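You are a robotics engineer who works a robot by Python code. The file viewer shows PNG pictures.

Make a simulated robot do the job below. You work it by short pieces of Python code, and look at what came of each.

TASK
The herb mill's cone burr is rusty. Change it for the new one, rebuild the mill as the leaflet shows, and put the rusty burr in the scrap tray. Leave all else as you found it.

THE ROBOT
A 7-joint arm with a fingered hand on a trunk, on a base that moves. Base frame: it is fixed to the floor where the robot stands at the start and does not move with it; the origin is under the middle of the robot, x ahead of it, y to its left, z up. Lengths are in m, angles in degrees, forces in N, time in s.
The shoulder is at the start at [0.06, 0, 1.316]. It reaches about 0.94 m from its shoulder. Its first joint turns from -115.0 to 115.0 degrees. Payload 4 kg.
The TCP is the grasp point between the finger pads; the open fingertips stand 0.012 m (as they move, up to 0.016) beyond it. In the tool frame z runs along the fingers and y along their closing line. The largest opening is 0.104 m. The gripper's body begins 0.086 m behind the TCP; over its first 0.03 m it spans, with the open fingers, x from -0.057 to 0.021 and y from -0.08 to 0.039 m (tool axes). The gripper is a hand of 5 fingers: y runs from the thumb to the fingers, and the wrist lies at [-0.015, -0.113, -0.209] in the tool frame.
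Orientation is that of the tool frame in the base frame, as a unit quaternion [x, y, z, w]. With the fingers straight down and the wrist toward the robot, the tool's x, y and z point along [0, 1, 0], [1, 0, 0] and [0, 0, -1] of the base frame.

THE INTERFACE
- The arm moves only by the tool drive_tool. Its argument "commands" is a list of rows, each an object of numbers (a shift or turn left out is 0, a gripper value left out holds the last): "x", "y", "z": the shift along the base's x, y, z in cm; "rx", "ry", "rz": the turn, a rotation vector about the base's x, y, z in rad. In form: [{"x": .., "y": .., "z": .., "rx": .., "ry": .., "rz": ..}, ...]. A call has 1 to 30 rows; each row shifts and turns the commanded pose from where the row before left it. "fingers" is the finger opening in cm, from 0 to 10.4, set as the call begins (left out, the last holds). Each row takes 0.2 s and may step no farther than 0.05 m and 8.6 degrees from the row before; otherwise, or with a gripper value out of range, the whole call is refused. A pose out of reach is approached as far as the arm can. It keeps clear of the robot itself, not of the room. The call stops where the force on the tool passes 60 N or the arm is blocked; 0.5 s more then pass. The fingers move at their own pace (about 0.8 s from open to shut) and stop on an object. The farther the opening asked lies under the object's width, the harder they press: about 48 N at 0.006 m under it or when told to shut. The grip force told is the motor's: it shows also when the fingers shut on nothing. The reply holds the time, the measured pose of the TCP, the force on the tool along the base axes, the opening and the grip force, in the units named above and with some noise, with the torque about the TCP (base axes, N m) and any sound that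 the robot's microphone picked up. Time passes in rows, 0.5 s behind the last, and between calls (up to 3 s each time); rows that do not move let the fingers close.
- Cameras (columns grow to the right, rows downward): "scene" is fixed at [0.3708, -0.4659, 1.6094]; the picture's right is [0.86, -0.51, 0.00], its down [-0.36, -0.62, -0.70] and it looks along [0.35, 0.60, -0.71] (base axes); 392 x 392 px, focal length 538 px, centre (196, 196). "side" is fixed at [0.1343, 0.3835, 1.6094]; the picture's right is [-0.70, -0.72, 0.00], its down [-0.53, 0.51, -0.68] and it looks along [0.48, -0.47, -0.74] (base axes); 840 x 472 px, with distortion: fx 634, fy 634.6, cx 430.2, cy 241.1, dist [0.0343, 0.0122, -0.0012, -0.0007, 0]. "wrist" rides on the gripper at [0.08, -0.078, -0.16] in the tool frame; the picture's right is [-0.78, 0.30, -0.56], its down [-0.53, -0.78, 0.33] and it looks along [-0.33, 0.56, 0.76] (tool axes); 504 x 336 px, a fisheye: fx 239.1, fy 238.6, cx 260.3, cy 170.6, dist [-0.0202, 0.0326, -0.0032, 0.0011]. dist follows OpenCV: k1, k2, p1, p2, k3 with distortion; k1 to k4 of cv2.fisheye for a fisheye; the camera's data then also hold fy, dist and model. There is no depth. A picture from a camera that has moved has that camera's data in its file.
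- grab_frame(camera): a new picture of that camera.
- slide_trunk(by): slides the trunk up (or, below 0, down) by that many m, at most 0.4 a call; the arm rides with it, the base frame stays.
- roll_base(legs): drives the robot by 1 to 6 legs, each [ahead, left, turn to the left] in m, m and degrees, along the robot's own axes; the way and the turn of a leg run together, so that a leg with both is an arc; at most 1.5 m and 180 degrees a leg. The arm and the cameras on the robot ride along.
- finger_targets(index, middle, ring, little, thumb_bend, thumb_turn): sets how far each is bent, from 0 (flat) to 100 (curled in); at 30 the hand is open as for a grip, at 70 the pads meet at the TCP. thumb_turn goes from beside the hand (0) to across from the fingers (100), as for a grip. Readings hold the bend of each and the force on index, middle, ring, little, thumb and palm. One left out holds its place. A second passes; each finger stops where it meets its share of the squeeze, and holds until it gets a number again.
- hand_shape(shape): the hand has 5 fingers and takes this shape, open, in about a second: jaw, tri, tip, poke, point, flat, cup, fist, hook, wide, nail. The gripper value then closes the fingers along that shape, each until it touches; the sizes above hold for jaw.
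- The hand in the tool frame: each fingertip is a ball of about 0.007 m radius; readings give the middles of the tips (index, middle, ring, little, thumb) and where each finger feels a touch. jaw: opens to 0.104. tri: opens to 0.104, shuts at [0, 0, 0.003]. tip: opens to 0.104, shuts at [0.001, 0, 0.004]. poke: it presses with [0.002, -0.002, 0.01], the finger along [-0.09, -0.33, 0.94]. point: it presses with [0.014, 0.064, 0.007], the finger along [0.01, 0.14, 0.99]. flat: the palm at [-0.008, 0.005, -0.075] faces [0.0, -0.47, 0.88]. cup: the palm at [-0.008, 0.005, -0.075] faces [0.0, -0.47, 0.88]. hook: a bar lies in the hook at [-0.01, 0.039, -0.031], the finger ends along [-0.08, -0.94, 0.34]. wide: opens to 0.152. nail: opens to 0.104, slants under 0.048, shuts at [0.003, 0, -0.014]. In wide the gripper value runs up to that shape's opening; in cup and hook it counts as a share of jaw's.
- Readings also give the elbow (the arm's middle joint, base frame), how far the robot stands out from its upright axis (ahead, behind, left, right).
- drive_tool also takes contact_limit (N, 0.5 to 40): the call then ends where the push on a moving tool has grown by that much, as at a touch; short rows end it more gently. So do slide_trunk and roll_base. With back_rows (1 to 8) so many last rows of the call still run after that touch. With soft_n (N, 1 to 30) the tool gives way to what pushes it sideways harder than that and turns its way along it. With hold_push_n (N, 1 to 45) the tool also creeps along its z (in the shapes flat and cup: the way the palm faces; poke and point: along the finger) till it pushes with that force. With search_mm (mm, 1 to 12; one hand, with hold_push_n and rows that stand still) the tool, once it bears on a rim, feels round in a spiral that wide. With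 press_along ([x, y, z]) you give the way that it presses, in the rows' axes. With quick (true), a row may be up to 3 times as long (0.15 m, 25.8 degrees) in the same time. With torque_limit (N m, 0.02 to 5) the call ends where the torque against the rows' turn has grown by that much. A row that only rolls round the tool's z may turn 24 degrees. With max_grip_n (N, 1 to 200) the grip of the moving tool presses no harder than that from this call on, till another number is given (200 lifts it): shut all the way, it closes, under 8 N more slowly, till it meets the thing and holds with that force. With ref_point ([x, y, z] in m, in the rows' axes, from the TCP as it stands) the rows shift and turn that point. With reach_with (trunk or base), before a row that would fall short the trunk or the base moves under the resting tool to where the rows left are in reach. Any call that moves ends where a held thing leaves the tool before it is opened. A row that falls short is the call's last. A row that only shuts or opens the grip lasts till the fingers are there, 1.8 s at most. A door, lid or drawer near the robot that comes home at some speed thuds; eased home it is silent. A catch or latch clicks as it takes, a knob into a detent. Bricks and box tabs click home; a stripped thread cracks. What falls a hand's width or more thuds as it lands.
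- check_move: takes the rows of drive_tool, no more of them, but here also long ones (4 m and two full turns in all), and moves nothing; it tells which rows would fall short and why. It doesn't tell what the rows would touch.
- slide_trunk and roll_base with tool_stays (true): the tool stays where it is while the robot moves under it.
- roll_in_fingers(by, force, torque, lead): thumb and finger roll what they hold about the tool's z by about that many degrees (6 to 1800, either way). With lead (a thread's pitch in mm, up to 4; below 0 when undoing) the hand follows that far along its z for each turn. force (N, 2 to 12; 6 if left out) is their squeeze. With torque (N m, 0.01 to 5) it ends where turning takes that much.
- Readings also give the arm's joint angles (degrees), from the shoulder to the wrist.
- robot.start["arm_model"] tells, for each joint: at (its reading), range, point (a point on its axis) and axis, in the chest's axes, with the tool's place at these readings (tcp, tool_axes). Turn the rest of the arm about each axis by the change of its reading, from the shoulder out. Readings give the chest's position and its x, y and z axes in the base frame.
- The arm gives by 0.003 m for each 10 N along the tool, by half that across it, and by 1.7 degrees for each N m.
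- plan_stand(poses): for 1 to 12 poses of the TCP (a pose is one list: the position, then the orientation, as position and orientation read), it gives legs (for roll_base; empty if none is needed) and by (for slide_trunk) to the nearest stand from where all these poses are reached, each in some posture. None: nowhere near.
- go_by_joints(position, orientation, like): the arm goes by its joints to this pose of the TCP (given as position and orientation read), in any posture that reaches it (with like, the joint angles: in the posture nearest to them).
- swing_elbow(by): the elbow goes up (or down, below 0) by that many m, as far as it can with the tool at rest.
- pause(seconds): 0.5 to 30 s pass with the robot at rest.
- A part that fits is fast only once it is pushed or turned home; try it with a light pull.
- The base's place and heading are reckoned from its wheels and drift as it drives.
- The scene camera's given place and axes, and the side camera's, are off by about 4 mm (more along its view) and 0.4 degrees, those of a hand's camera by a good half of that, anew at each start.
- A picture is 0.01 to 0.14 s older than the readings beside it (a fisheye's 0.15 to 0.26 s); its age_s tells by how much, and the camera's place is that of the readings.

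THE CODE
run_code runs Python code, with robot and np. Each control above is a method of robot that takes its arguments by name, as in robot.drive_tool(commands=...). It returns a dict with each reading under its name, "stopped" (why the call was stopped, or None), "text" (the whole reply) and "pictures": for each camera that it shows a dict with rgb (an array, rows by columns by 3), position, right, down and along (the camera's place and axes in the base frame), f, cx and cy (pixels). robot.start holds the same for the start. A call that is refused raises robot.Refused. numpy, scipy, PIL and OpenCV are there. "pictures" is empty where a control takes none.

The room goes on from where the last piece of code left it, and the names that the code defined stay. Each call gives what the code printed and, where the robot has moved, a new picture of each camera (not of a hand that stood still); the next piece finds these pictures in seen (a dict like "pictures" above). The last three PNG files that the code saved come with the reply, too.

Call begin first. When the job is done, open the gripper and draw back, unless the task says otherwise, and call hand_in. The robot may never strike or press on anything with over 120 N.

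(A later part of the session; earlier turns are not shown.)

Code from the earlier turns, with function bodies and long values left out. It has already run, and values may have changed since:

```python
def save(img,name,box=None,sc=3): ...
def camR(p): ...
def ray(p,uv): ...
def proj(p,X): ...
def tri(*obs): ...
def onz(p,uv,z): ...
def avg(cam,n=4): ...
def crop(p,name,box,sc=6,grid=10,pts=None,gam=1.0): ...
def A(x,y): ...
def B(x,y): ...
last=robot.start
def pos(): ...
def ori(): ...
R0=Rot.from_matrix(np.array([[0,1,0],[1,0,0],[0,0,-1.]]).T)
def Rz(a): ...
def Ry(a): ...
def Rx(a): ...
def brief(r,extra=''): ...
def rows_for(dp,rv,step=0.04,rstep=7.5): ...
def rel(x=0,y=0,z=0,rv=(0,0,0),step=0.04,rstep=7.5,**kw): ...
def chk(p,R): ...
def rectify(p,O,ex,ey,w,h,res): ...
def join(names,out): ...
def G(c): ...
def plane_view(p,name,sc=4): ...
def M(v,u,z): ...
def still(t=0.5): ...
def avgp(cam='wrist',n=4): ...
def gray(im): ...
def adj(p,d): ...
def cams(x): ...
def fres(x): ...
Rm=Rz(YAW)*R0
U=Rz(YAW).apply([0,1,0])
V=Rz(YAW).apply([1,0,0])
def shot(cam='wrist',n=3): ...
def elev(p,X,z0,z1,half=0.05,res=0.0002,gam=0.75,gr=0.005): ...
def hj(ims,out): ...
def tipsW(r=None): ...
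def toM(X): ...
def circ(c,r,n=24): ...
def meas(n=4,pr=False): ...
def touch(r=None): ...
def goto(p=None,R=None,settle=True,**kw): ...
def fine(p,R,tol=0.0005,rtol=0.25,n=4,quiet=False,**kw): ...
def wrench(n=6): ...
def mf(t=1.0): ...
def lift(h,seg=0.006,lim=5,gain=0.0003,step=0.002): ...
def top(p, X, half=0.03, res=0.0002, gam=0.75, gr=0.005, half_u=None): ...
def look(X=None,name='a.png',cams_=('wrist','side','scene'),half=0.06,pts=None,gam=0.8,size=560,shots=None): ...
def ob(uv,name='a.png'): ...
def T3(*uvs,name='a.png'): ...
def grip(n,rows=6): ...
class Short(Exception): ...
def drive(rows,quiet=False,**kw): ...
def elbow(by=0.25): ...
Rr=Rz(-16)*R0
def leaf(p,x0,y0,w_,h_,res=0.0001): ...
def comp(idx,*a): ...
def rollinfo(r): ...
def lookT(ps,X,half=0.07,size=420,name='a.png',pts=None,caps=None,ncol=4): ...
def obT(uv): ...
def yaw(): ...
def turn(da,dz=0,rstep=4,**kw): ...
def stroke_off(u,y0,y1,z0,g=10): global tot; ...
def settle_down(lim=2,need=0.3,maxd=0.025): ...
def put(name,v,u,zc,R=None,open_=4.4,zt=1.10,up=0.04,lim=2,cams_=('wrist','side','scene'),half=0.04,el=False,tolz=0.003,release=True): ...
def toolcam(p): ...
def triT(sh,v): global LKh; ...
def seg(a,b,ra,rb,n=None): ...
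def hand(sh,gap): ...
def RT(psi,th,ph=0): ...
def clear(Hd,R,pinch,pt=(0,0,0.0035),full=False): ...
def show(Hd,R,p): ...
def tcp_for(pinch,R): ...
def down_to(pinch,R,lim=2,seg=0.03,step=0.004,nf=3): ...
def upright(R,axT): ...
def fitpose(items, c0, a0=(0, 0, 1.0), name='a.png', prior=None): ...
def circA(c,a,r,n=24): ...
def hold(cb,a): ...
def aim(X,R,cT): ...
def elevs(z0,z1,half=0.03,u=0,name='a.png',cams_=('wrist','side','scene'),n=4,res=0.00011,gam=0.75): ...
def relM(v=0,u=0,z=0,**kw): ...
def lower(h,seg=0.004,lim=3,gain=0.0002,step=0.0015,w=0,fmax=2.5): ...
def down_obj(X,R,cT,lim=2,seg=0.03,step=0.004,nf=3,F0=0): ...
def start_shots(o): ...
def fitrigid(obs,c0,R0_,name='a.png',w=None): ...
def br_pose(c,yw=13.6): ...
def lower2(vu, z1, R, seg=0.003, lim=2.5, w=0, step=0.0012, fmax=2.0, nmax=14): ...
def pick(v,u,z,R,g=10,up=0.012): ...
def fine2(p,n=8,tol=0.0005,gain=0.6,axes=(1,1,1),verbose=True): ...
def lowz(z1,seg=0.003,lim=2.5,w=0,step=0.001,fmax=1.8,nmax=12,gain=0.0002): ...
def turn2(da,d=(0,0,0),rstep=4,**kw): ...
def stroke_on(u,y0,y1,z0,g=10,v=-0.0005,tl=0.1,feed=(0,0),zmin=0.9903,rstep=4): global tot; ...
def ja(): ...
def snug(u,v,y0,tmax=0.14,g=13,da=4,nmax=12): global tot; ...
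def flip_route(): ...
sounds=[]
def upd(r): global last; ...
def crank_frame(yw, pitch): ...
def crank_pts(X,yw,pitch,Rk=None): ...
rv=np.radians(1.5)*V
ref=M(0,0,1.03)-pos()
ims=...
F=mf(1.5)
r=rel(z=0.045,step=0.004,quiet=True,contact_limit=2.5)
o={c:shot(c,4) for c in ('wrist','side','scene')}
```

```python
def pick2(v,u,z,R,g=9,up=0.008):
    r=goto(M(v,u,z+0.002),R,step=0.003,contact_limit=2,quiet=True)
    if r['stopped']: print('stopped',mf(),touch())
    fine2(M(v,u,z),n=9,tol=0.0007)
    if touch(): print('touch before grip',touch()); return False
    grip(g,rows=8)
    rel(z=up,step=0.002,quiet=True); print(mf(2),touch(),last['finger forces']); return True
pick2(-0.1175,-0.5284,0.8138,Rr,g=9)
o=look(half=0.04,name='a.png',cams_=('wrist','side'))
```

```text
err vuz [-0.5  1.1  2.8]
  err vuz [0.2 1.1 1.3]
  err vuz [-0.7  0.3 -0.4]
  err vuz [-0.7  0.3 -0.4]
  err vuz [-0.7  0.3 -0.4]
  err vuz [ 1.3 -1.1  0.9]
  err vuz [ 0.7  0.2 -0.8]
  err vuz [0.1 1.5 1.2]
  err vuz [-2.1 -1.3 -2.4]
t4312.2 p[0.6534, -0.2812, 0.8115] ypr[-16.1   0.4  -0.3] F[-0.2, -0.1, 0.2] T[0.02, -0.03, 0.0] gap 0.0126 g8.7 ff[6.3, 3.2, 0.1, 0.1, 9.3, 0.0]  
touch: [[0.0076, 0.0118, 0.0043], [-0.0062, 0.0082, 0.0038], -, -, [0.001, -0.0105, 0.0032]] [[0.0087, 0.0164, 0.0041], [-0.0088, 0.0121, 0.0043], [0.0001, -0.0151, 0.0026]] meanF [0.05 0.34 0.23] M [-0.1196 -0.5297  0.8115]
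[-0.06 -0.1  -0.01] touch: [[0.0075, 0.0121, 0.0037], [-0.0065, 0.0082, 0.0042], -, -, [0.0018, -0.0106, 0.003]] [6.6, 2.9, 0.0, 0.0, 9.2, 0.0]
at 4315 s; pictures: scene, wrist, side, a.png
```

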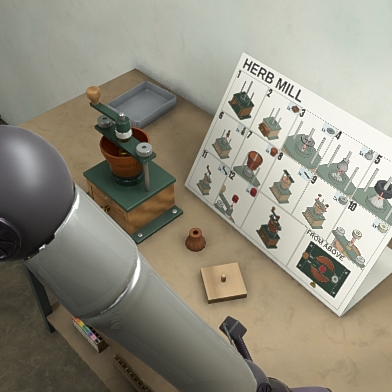

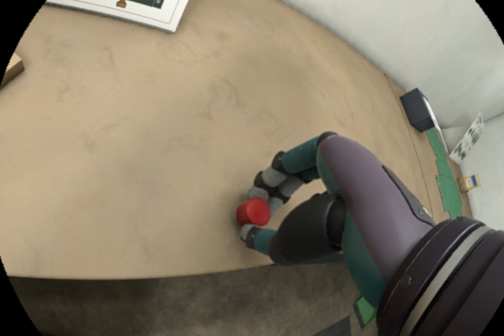

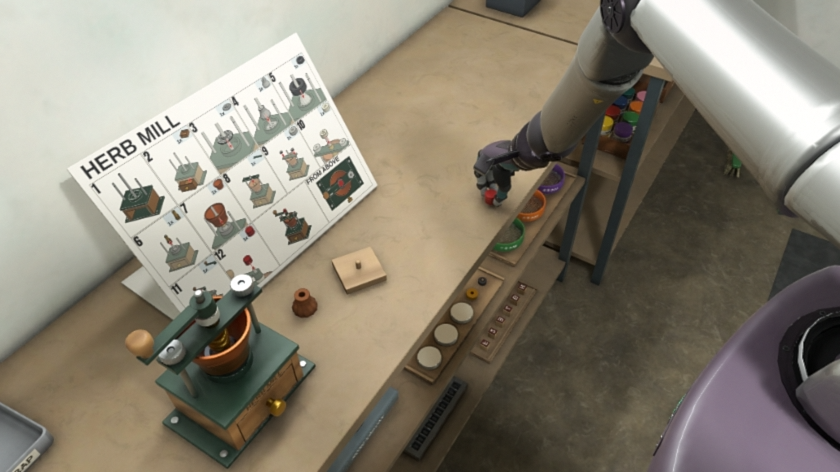

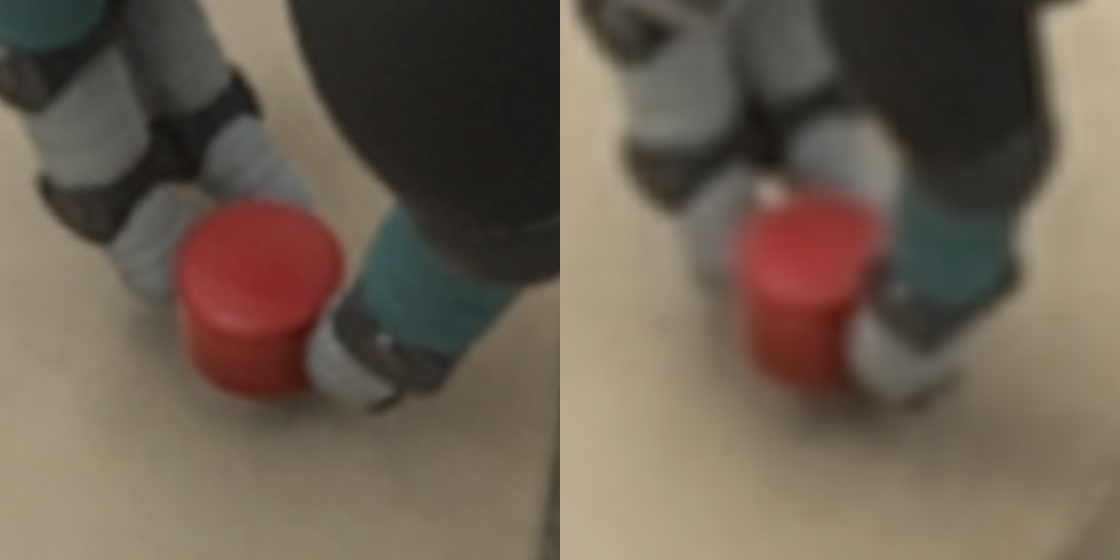

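```python
print(lowz(0.809,w=0.05,seg=0.002,nmax=8,lim=1.5,fmax=0.5))
pz=pos().copy()
drive([{}]*4,fingers=3.8,quiet=True); print(touch())
rel(z=0.003,step=0.001,quiet=True); still(1.5)
o={c:shot(c,4) for c in ('wrist','side')}
hj([top(o[c],M(-0.116,-0.529,0.8185),half=0.025,res=0.0001) for c in ('wrist','side')],'b.png'); print(toM(pz),toM(pos()))
```

```text
[-0.1194 -0.5291  0.8199] Fvuz [ 0.01 -0.2   0.09] [-0.01, 0.02, 0.03] [6.5, 3.2, 0.0, 0.0, 9.1, 0.0]  []
[-0.118  -0.5272  0.8159] Fvuz [ 0.17  0.07 -0.13] [-0.03, 0.01, 0.02] [6.4, 3.3, 0.1, 0.1, 9.1, 0.0]  []
[-0.1182 -0.5296  0.8158] Fvuz [ 0.1  -0.12  0.38] [0.03, -0.03, 0.03] [6.4, 3.6, 0.1, 0.0, 8.9, 0.0]  []
[-0.1183 -0.5289  0.8128] Fvuz [-0.07  0.14 -0.11] [0.01, 0.03, 0.02] [6.3, 3.5, 0.1, 0.0, 8.9, 0.0]  []
t4324.2 p[0.6549, -0.281, 0.8127] ypr[-16.1   0.4  -0.3] F[0.7, -0.1, 2.1] T[0.0, -0.01, 0.0] gap 0.0126 g9.1 ff[6.5, 3.4, 0.1, 0.0, 9.5, 0.0] STOP:stopped in row 2: the force on the tool changed by as much as was asked; the commanded pose now lies on the row's line, as far along as the tool got 
[-0.1183 -0.5295  0.8117] Fvuz [-0.43 -0.13  0.47] [0.01, -0.05, 0.02] [6.1, 3.5, 0.0, 0.0, 8.9, 0.0] STOP []
t4326.2 p[0.6548, -0.2809, 0.8114] ypr[-16.1   0.4  -0.3] F[0.2, 0.1, 0.1] T[0.0, 0.02, 0.01] gap 0.0126 g9.5 ff[6.3, 3.5, 0.1, 0.0, 9.0, 0.1] STOP:stopped in row 2: the force on the tool changed by as much as was asked; the commanded pose now lies on the row's line, as far along as the tool got 
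[-0.1184 -0.5306  0.8123] Fvuz [-0.39 -0.12  0.36] [0.03, -0.02, 0.03] [6.2, 3.5, 0.1, 0.0, 9.0, 0.1] STOP []
t4328.5 p[0.657, -0.282, 0.813] ypr[-16.1   0.4  -0.3] F[-0.5, 0.7, 0.2] T[-0.02, 0.01, 0.0] gap 0.0126 g8.7 ff[6.4, 3.5, 0.1, 0.1, 9.2, 0.1] STOP:stopped in row 2: the force on the tool changed by as much as was asked; the commanded pose now lies on the row's line, as far along as the tool got 
[-0.1166 -0.5296  0.8128] Fvuz [ 0.49 -0.31  1.41] [-0.04, 0.01, -0.01] [6.9, 3.7, 0.1, 0.0, 9.5, 0.0] STOP []
False
None
[[-0.1166 -0.5296  0.8128]] [[-0.1182 -0.5297  0.8156]]
at 4334 s; pictures: scene, wrist, side, b.png
```

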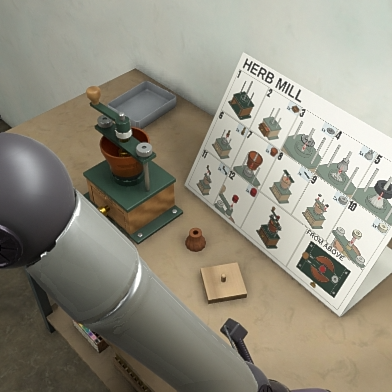

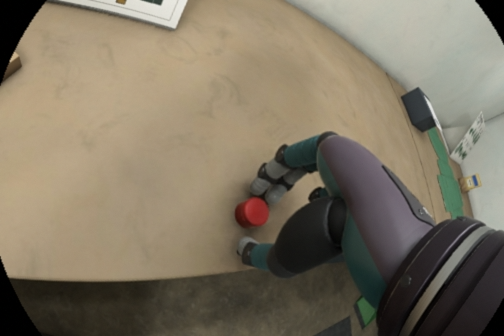

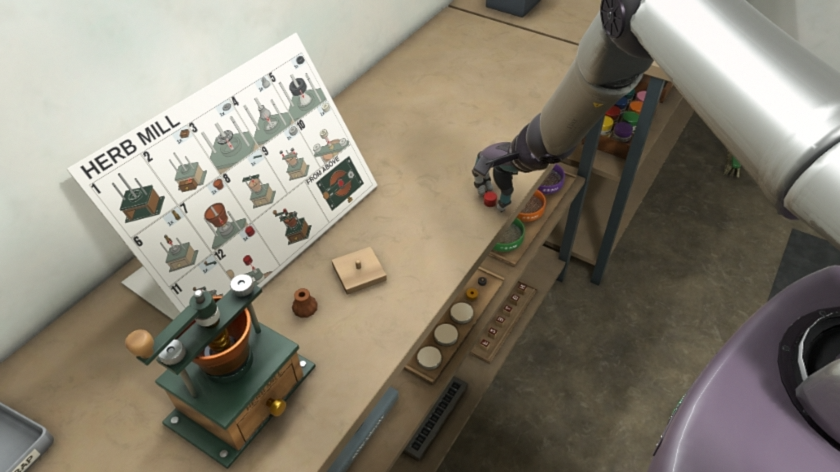

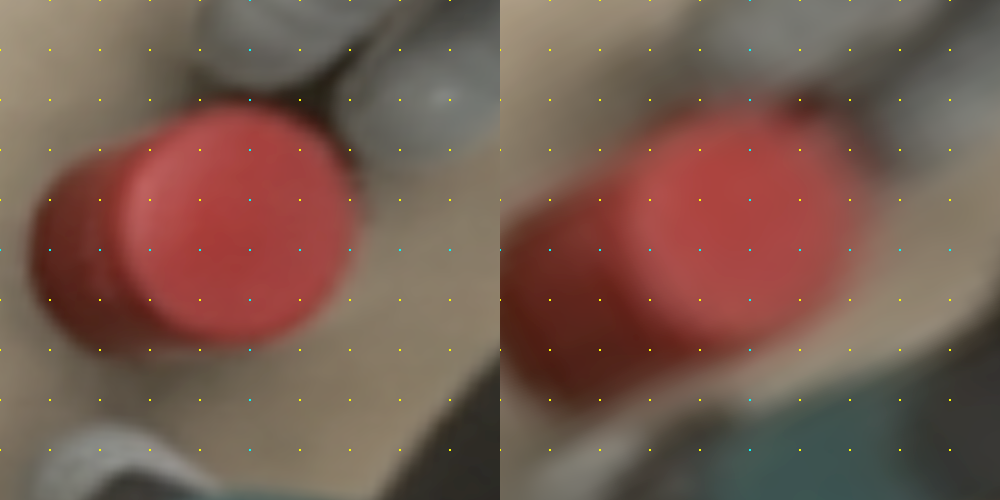

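```python
ok=fine2(M(-0.1128,-0.5282,0.8136),n=25,tol=0.0007,gain=0.5,verbose=False); print(ok,toM(pos()),touch())
if ok:
    grip(9,rows=8)
    rel(z=0.008,step=0.002,quiet=True); print(mf(2),touch(),last['finger forces'])
    o=look(half=0.04,name='a.png',cams_=('wrist','side'))
```

```text
True [[-0.1131 -0.5278  0.8137]] None
t4347.1 p[0.6592, -0.2777, 0.8141] ypr[-16.1   0.4  -0.3] F[-0.1, 0.5, 1.2] T[0.0, 0.03, 0.01] gap 0.0132 g6.2 ff[4.9, 2.3, 0.0, 0.1, 6.5, 0.0]  
touch: [[0.0076, 0.0069, 0.0048], [-0.006, 0.0061, 0.002], -, -, [0.0015, -0.0141, 0.0018]] [[0.0087, 0.0121, 0.0054], [-0.0089, 0.0119, 0.0047], [-0.0002, -0.0202, 0.0031]] meanF [0.06 0.17 0.92] M [-0.1131 -0.5277  0.8141]
[ 0.   -0.12 -0.1 ] touch: [[0.0062, 0.0066, 0.0043], [-0.0056, 0.0071, 0.0025], -, -, [0.0011, -0.0144, 0.0026]] [6.1, 1.6, 0.1, 0.0, 8.1, 0.1]
at 4350 s; pictures: scene, wrist, side, a.png
```

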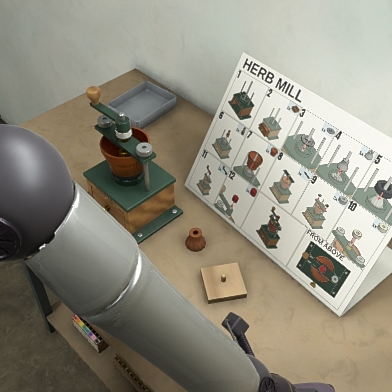

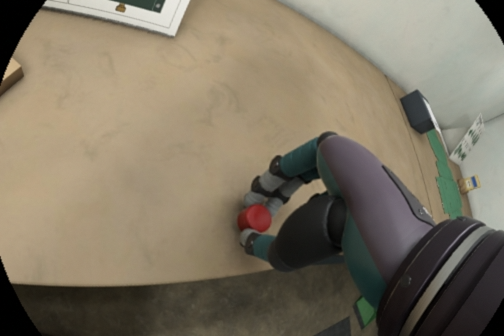

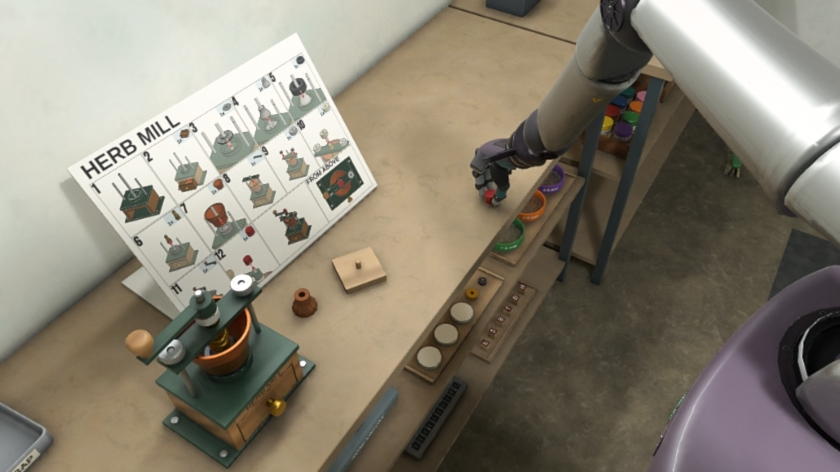

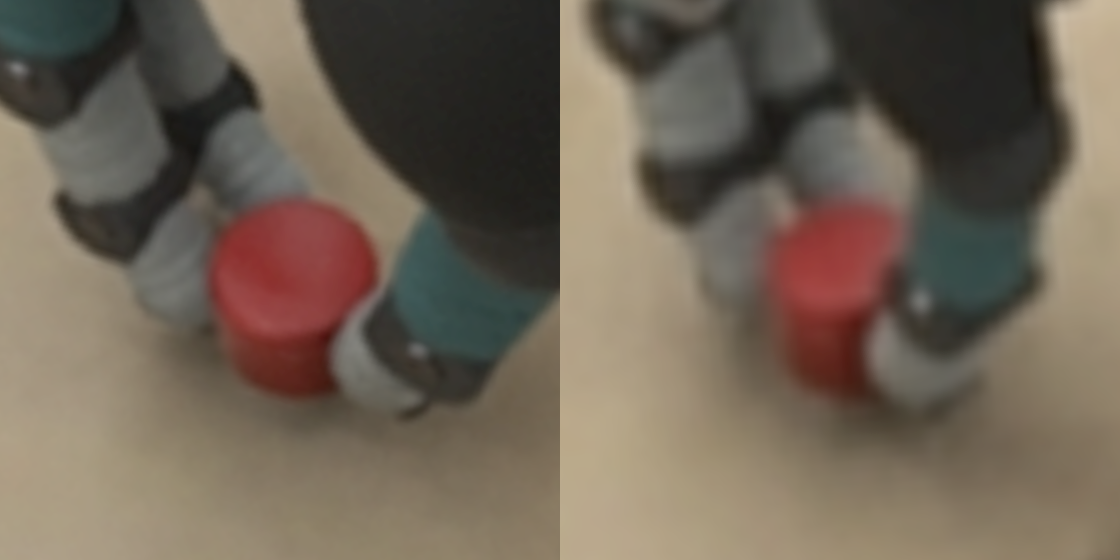

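```python
goto(M(-0.10,-0.48,0.84),None,step=0.005,quiet=True,settle=False); print(touch(),last['finger forces'])
goto(M(-0.10,-0.45,1.09),None,step=0.015,quiet=True,settle=False); ja(); print(touch(),last['finger forces'])
chk(M(0.003,0,1.09),Rm)
goto(M(0.003,-0.001,1.09),Rm,step=0.015,quiet=True,settle=False); ja(); print(touch(),last['finger forces'])
goto(M(0.003,0,1.06),Rm,step=0.005,quiet=True,contact_limit=3)
fine(M(0.003,0,1.055),Rm,n=2,contact_limit=2); print(touch())
o=elevs(1.01,1.08,half=0.025,name='b.png'); print(toM(pos())[0])
look(M(0,0,1.048),half=0.03,shots=o);
```

```text
touch: [[0.0072, 0.0073, 0.004], [-0.0067, 0.0068, 0.0011], -, -, [0.0011, -0.0136, 0.0019]] [6.3, 1.8, 0.0, 0.0, 8.5, 0.0]
[-0.1006 -0.4499  1.0883] -16 [38.0, 49.3, 23.9, 89.5, 116.3, -11.7, -132.6] [0.2691, -0.1627, 1.5418]
touch: [[0.0055, 0.0088, 0.004], [-0.006, 0.0078, 0.0015], -, -, [0.0007, -0.0144, 0.0021]] [7.0, 2.5, 0.1, 0.1, 9.0, 0.1]
every row is in reach
fingertips at the last pose, as now bent (base frame): [[0.653, 0.273, 1.086], [0.657, 0.256, 1.086], [0.645, 0.237, 1.155], [0.647, 0.225, 1.16], [0.625, 0.258, 1.087]]
[ 0.0004 -0.0014  1.0934] 14 [-13.8, 48.8, 17.2, 86.7, 111.1, -18.8, -111.2] [0.3124, 0.0622, 1.5431]
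touch: [[0.0064, 0.007, 0.004], [-0.0062, 0.007, 0.0032], -, -, [-0.0005, -0.0144, 0.003]] [6.8, 2.4, 0.0, 0.1, 8.6, 0.0]
fine M [ 0.002  -0.0005  1.0544] err [-0.9 -0.7 -0.6] ang 0.24 it1 F[0.2, 0.4, 0.4]
touch: [[0.006, 0.0068, 0.0043], [-0.0057, 0.007, 0.0034], -, -, [0.0001, -0.0139, 0.0016]]
{'wrist': [-0.74, -0.67], 'side': [-0.46, -0.89], 'scene': [0.83, -0.56]} = picture right in (v,u)
[ 0.002  -0.0005  1.0544]
at 4374 s; pictures: scene, wrist, side, b.png, a.png
```

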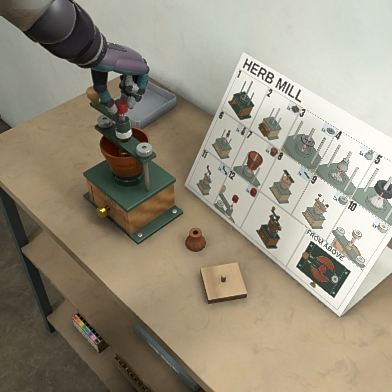

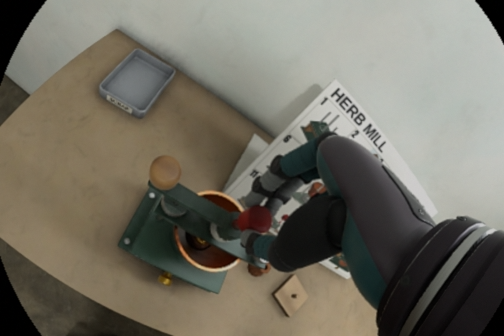

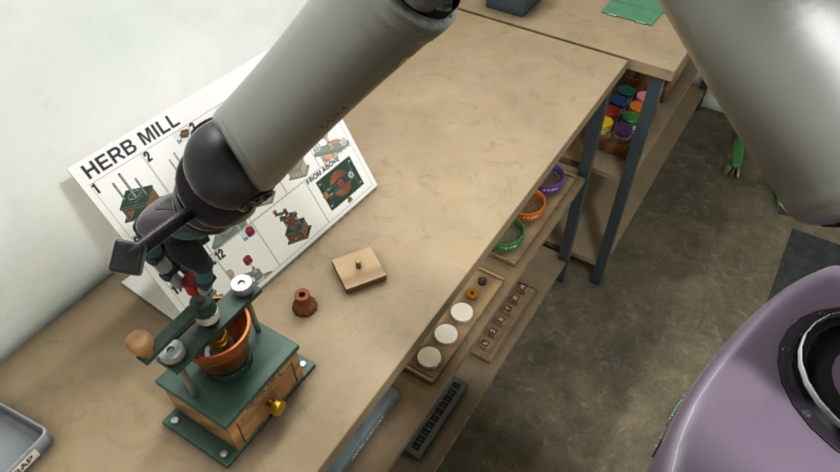

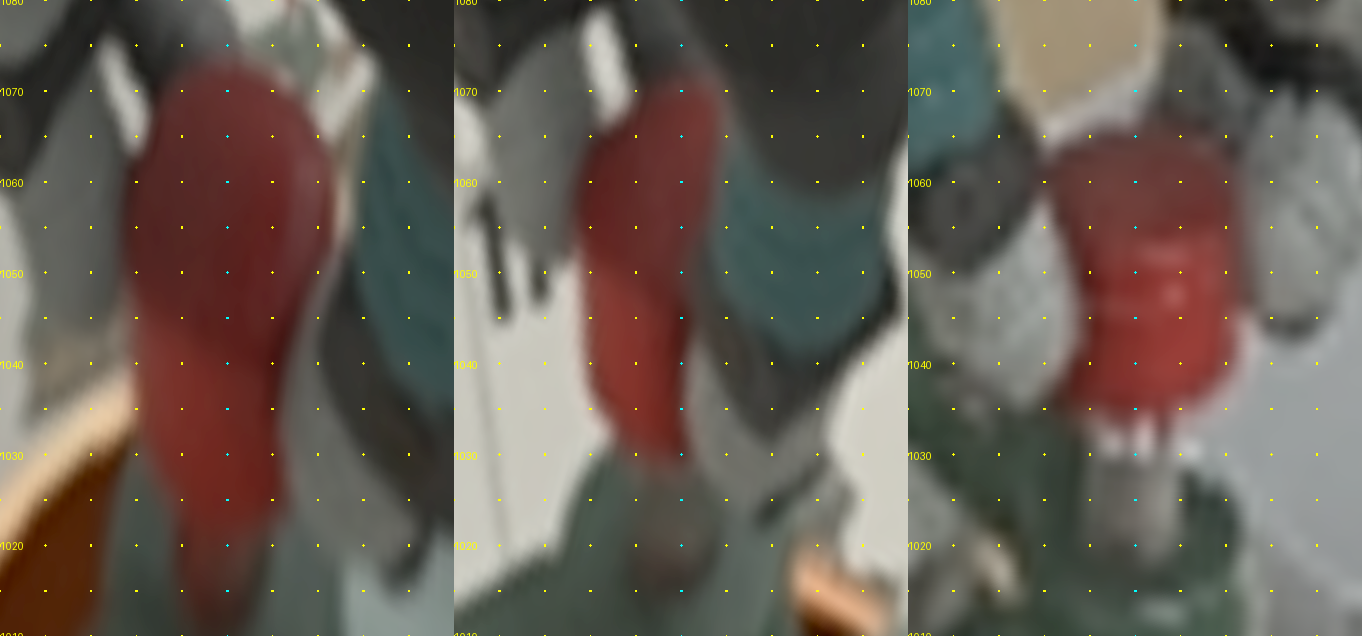

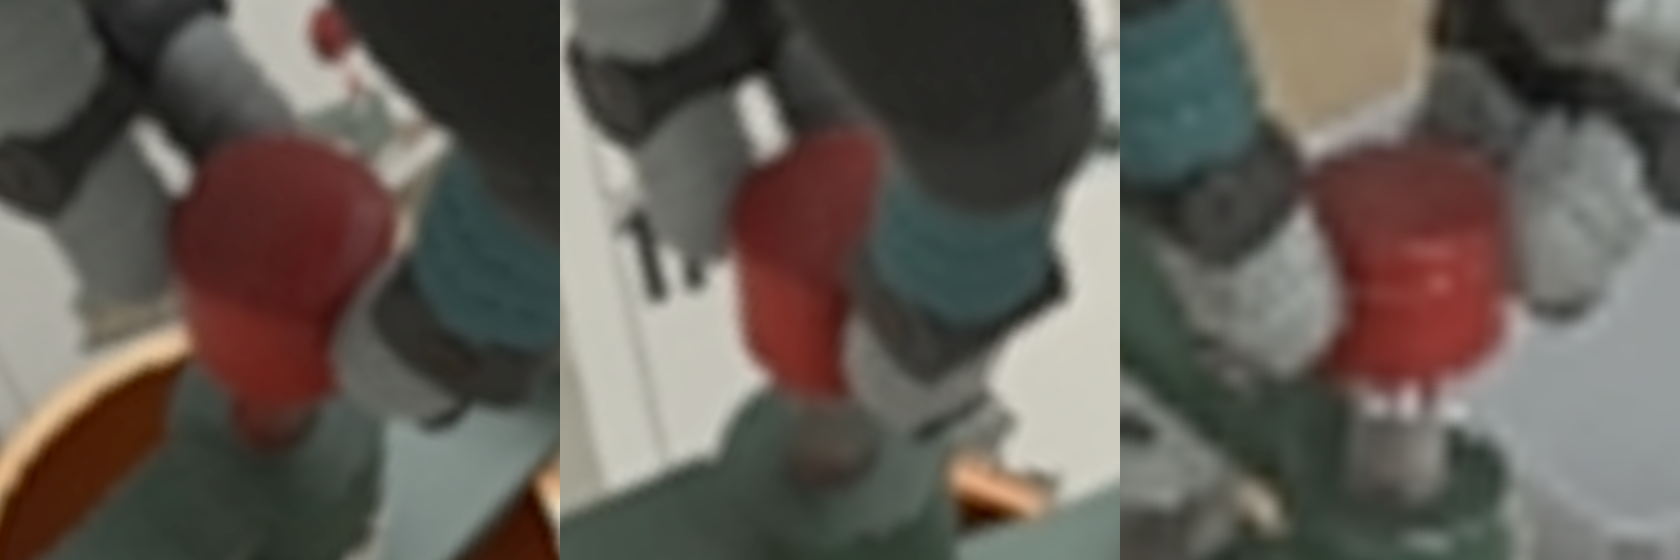

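```python
items=[(0,0.0115,[(172,232),(395,222),(280,130),(730,215),(850,124),(1510,185),(1410,143),(1310,180)]),(-0.0175,0.01175,[(190,330),(280,412),(745,330),(825,400),(1505,330),(1400,392),(1460,375)])]
c,a=fitpose(items,M(0,0,1.06))
cT,aT=hold(c-0.0175*a,a); print(toM(c-0.0175*a),cT,aT)
look(M(0,0,1.048),half=0.03,shots=o,pts=list(circA(c,a,0.0115))+list(circA(c-0.0175*a,a,0.01175)));
```

```text
ref M [ 0.0003 -0.0002  1.0592] axis(v,u) [4.2988 3.0113] res [-0.4  0.3 -0.1  0.3  0.7  0.2 -0.2 -1.1 -0.1  1.   0.   0.1 -0.1 -0.1
 -1.   0.1  0.1]
[[-0.0011 -0.0011  1.0418]] [-0.0007 -0.003   0.0126] [ 0.0556  0.0726 -0.9958]
at 4374 s; pictures: a.png
```

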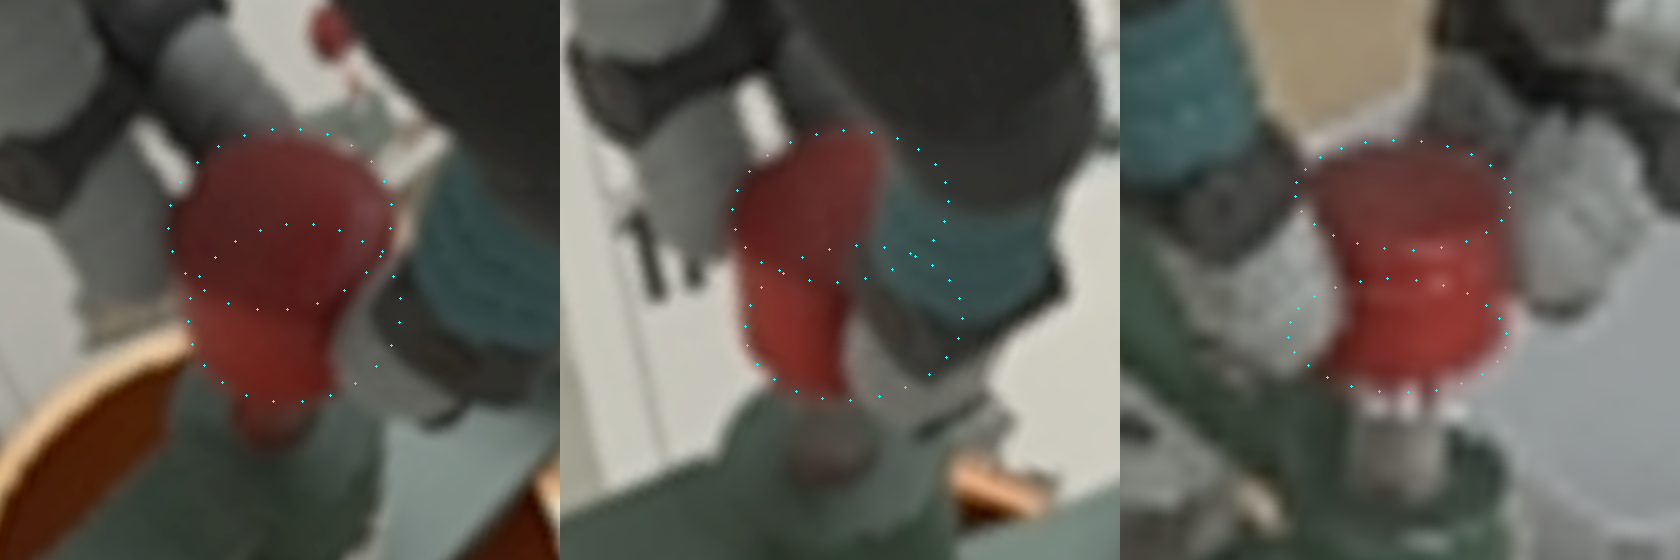

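```python
aT2=aT+0.15*(np.array([0,0,-1.])-aT); aT2/=np.linalg.norm(aT2)
Rcap=upright(ori(),aT2); pcap=aim(M(0,0,1.0365),Rcap,cT); print(toM(pcap),np.degrees((Rcap*Rm.inv()).as_rotvec()))
goto(pcap+[0,0,0.004],Rcap,step=0.002,rstep=1.5,quiet=True,contact_limit=2)
print(fine2(pcap,n=20,tol=0.0006,gain=0.5,verbose=False),touch())
o=elevs(1.01,1.07,half=0.025,name='b.png'); print(toM(pos())[0])
```

```text
[[0.0022 0.0001 1.0493]] [ 3.4912 -2.779   0.0679]
True touch: [[0.0056, 0.0081, 0.0034], [-0.0058, 0.0071, 0.0036], -, -, [0.0001, -0.0141, 0.0022]]
{'wrist': [-0.67, -0.75], 'side': [-0.46, -0.89], 'scene': [0.83, -0.56]} = picture right in (v,u)
[ 0.002  -0.0001  1.0489]
at 4426 s; pictures: scene, wrist, side, b.png
```

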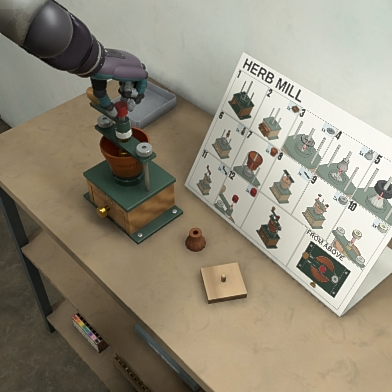

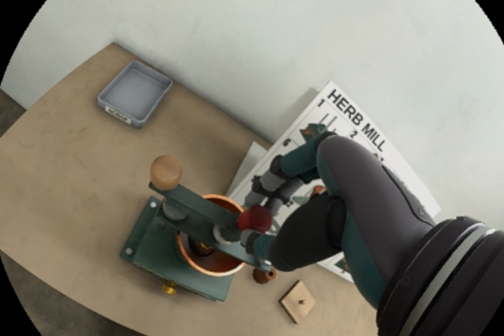

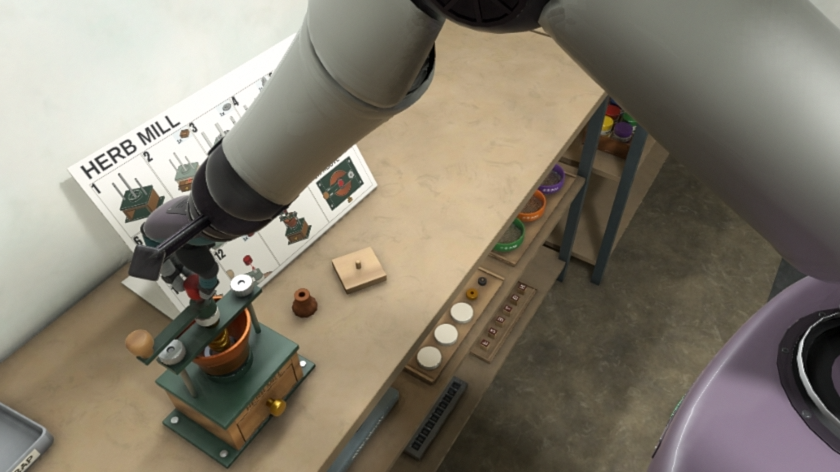

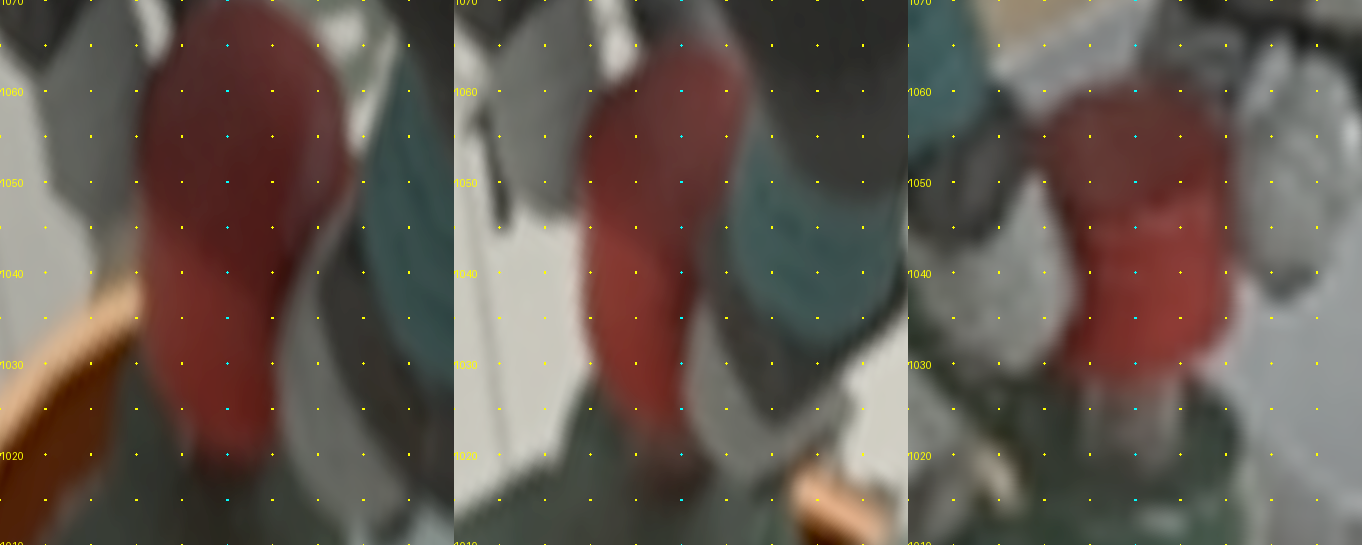

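```python
print(fine2(M(0.0026,0.0005,1.0475),n=20,tol=0.0006,gain=0.5,verbose=False))
print(lowz(1.033,w=0.05,seg=0.003,nmax=8,lim=2.5,fmax=1.5),touch())
o=elevs(1.0,1.06,half=0.025,name='b.png'); print(toM(pos())[0])
```

```text
False
[ 0.003  -0.0003  1.0459] Fvuz [-0.91  0.37  2.87] [0.02, 0.04, 0.01] [6.7, 2.9, 0.1, 0.0, 8.9, 0.0]  []
False touch: [[0.0062, 0.0078, 0.0041], [-0.006, 0.0066, 0.0022], -, -, [-0.0003, -0.0145, 0.003]]
{'wrist': [-0.68, -0.73], 'side': [-0.46, -0.89], 'scene': [0.83, -0.56]} = picture right in (v,u)
[ 0.003  -0.0003  1.0459]
at 4478 s; pictures: scene, wrist, side, b.png
```

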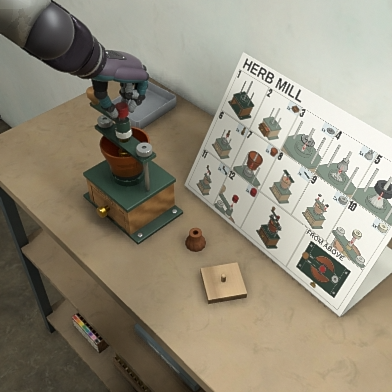

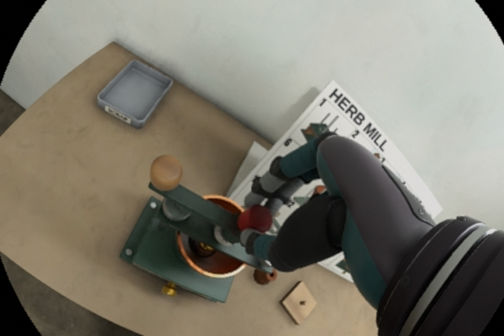

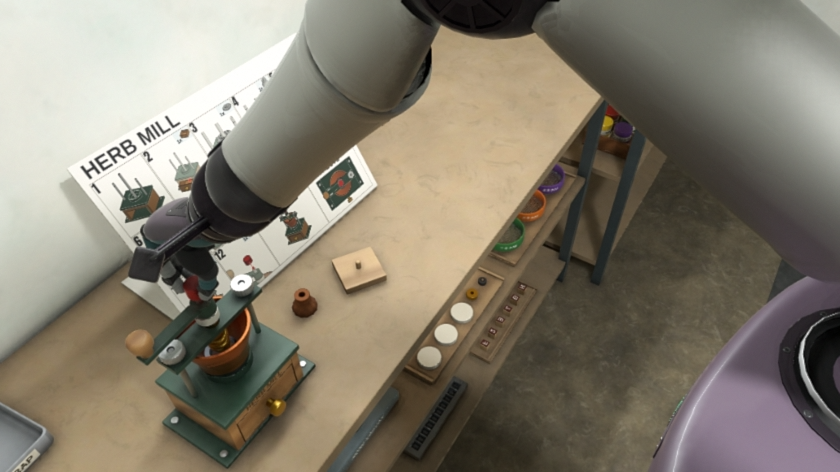

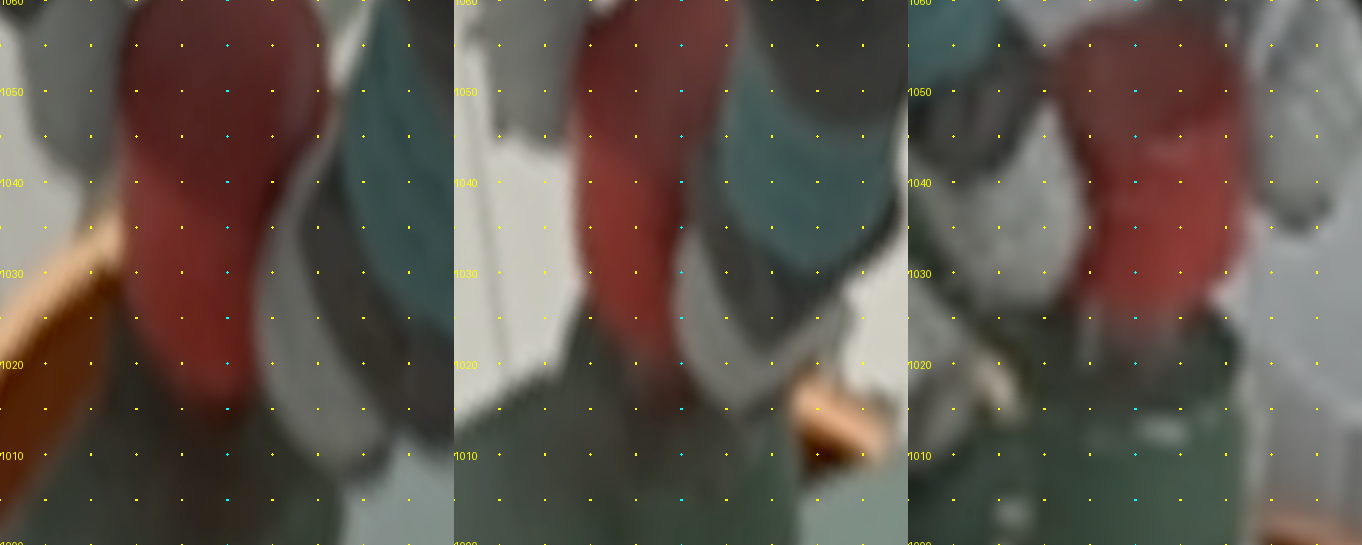

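```python
for k in range(3):
    relM(v=-0.0005,u=0.0003,z=0,step=0.0004,quiet=True); F=mf(1.5); print(toM(pos())[0],np.round([F@V,F@U,F[2]],2),last['finger forces'])
    if F[2]<0.5: break
print(lowz(1.033,w=0.05,seg=0.002,nmax=8,lim=2.5,fmax=1.5),touch())
o=elevs(1.0,1.06,half=0.025,name='b.png'); print(toM(pos())[0])
```

```text
[0.0024 0.0001 1.0451] [-0.34  0.65  1.6 ] [7.0, 3.1, 0.0, 0.0, 7.5, 0.0]
[0.002  0.0002 1.0449] [ 0.5  -0.11 -0.19] [6.5, 3.7, 0.0, 0.1, 7.9, 0.0]
[0.002  0.0005 1.0445] Fvuz [ 0.25 -0.34  0.02] [0.0, 0.0, -0.02] [6.5, 3.9, 0.0, 0.0, 7.8, 0.0]  []
[0.0021 0.0012 1.0411] Fvuz [ 0.17  0.1  -0.02] [0.01, -0.07, -0.01] [6.4, 3.7, 0.0, 0.0, 8.0, 0.1]  []
[0.0011 0.0012 1.0394] Fvuz [ 0.53 -0.7   0.52] [0.01, 0.0, 0.01] [6.7, 3.7, 0.0, 0.0, 7.8, 0.0]  []
[0.001  0.0007 1.0375] Fvuz [ 0.45 -0.12  0.31] [0.01, 0.01, 0.03] [6.6, 3.7, 0.1, 0.1, 8.3, 0.1]  []
[0.001 0.001 1.036] Fvuz [ 2.38 -1.07  0.75] [-0.01, 0.0, 0.04] [6.7, 4.6, 0.0, 0.1, 7.2, 0.0]  []
[0.0017 0.0016 1.035 ] Fvuz [ 1.57 -2.05  2.94] [-0.03, 0.02, -0.02] [6.4, 4.4, 0.0, 0.0, 7.7, 0.1]  []
False touch: [[0.0049, 0.0082, 0.0032], [-0.0061, 0.0089, 0.0041], -, -, [0.0003, -0.0126, 0.0018]]
{'wrist': [-0.68, -0.74], 'side': [-0.46, -0.89], 'scene': [0.83, -0.56]} = picture right in (v,u)
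[0.0017 0.0016 1.035 ]
at 4494 s; pictures: scene, wrist, side, b.png
```

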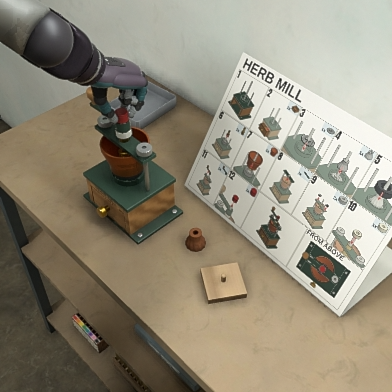

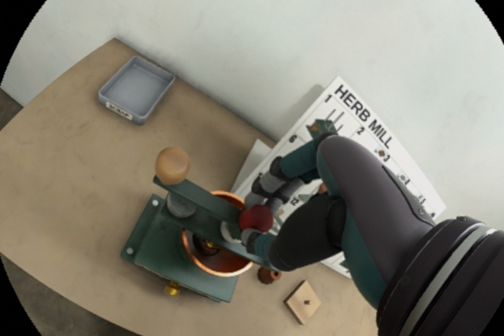

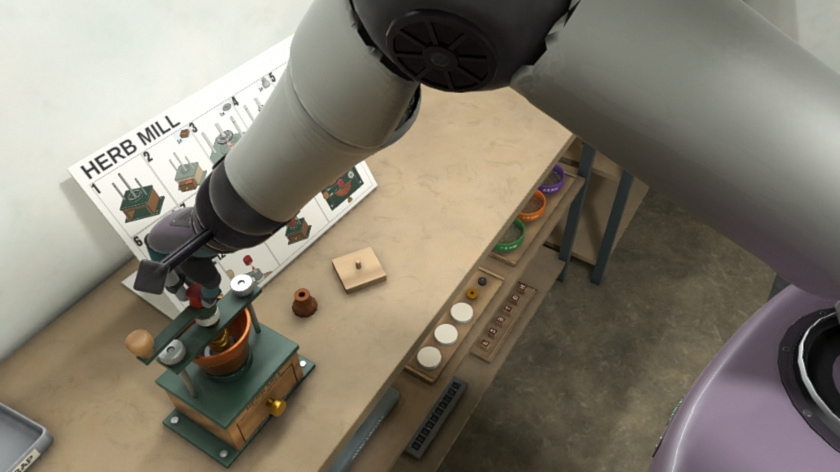

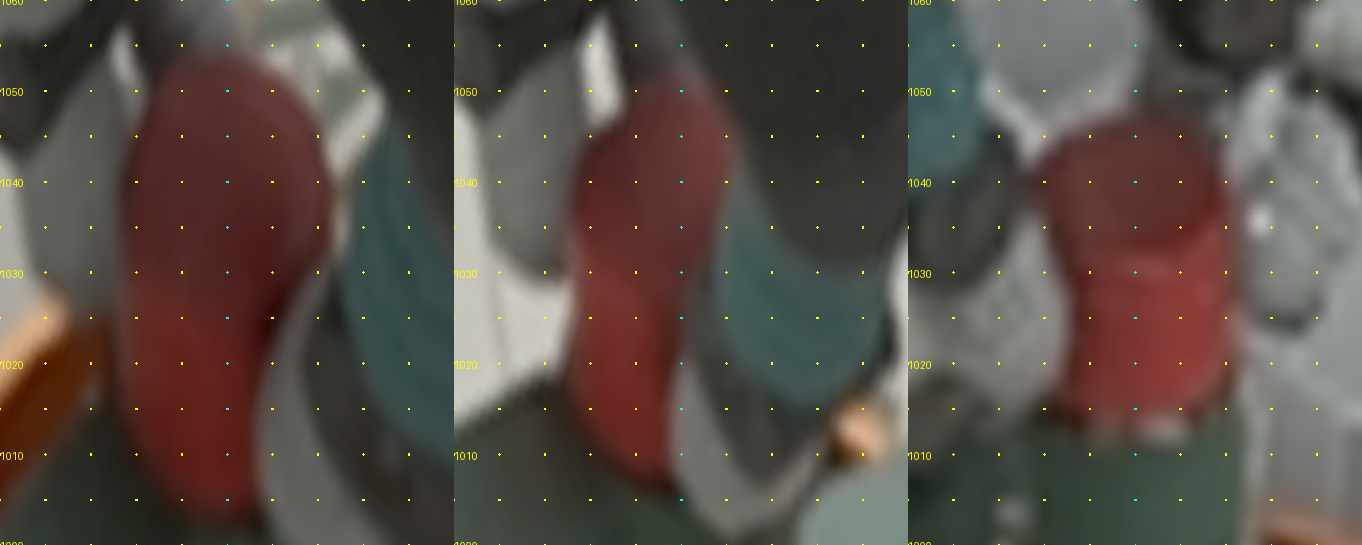

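```python
n0=len(sounds)
relM(v=0.0004,u=-0.0006,step=0.0004,quiet=True); F=mf(1.0); print(toM(pos())[0],np.round([F@V,F@U,F[2]],2))
for k in range(10):
    rel(z=-0.0007,step=0.0004,quiet=True); F=mf(1.0); print(toM(pos())[0],np.round([F@V,F@U,F[2]],2),last['finger forces'],touch())
    if len(sounds)>n0 or F[2]>9: break
o=elevs(1.0,1.06,half=0.025,name='b.png'); print(sounds)
```

```text
[0.002  0.0016 1.0349] [ 0.66 -1.31  3.52]
[0.002  0.0016 1.0349] [ 0.62 -0.81  3.36] [6.3, 4.1, 0.0, 0.1, 7.9, 0.0] touch: [[0.0054, 0.0078, 0.0037], [-0.0061, 0.0078, 0.0043], -, -, [0.0002, -0.0139, 0.0026]]
[0.0018 0.0014 1.0346] [ 0.97 -0.3   5.11] [6.7, 4.2, 0.0, 0.1, 8.1, 0.0] touch: [[0.0056, 0.0082, 0.0024], [-0.0059, 0.0081, 0.0039], -, -, [-0.0002, -0.0128, 0.0028]]
[0.0018 0.0014 1.0346] [ 0.95 -0.52  5.07] [6.7, 4.2, 0.0, 0.0, 8.1, 0.0] touch: [[0.0055, 0.0072, 0.0028], [-0.006, 0.0082, 0.0045], -, -, [-0.0003, -0.0127, 0.0034]]
[0.0011 0.0021 1.0333] [ 1.19 -0.29  7.1 ] [6.9, 4.5, 0.1, 0.0, 8.2, 0.1] touch: [[0.0058, 0.0081, 0.0025], [-0.0056, 0.0081, 0.0042], -, -, [-0.0006, -0.0132, 0.0028]]
[0.0011 0.0018 1.0332] [ 1.5  -0.73  6.87] [7.8, 6.3, 0.1, 0.1, 8.5, 0.1] touch: [[0.0056, 0.008, 0.0043], [-0.0057, 0.008, 0.0044], -, -, [0.0011, -0.0125, 0.0032]]
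[0.0015 0.0019 1.033 ] [ 0.73 -1.33  7.53] [7.6, 6.1, 0.0, 0.0, 8.7, 0.1] touch: [[0.0056, 0.0082, 0.0038], [-0.005, 0.0078, 0.0038], -, -, [-0.0008, -0.0141, 0.0034]]
[0.0013 0.0018 1.0329] [ 1.07 -0.74  7.65] [7.7, 6.1, 0.0, 0.1, 8.6, 0.1] touch: [[0.0052, 0.008, 0.0037], [-0.0047, 0.0078, 0.0049], -, -, [0.0003, -0.014, 0.0028]]
   SOUND 4506.9 heard: snap
t4506.9 p[0.6427, 0.2626, 1.0328] ypr[13.7 -3.4  2.7] F[0.7, -0.6, 9.9] T[-0.01, 0.01, 0.0] gap 0.0139 g9.4 ff[7.6, 5.7, 0.1, 0.1, 9.3, 0.1]  
   >> heard: snap
[0.0017 0.0005 1.0327] [-0.14 -1.23 10.59] [7.5, 5.7, 0.0, 0.0, 9.4, 0.1] touch: [[0.0059, 0.0073, 0.0033], [-0.0048, 0.0078, 0.0041], -, -, [0.0001, -0.0143, 0.0032]]
{'wrist': [-0.67, -0.74], 'side': [-0.46, -0.89], 'scene': [0.83, -0.56]} = picture right in (v,u)
[(4506.9, 'heard: snap')]
at 4508 s; pictures: scene, wrist, side, b.png
```

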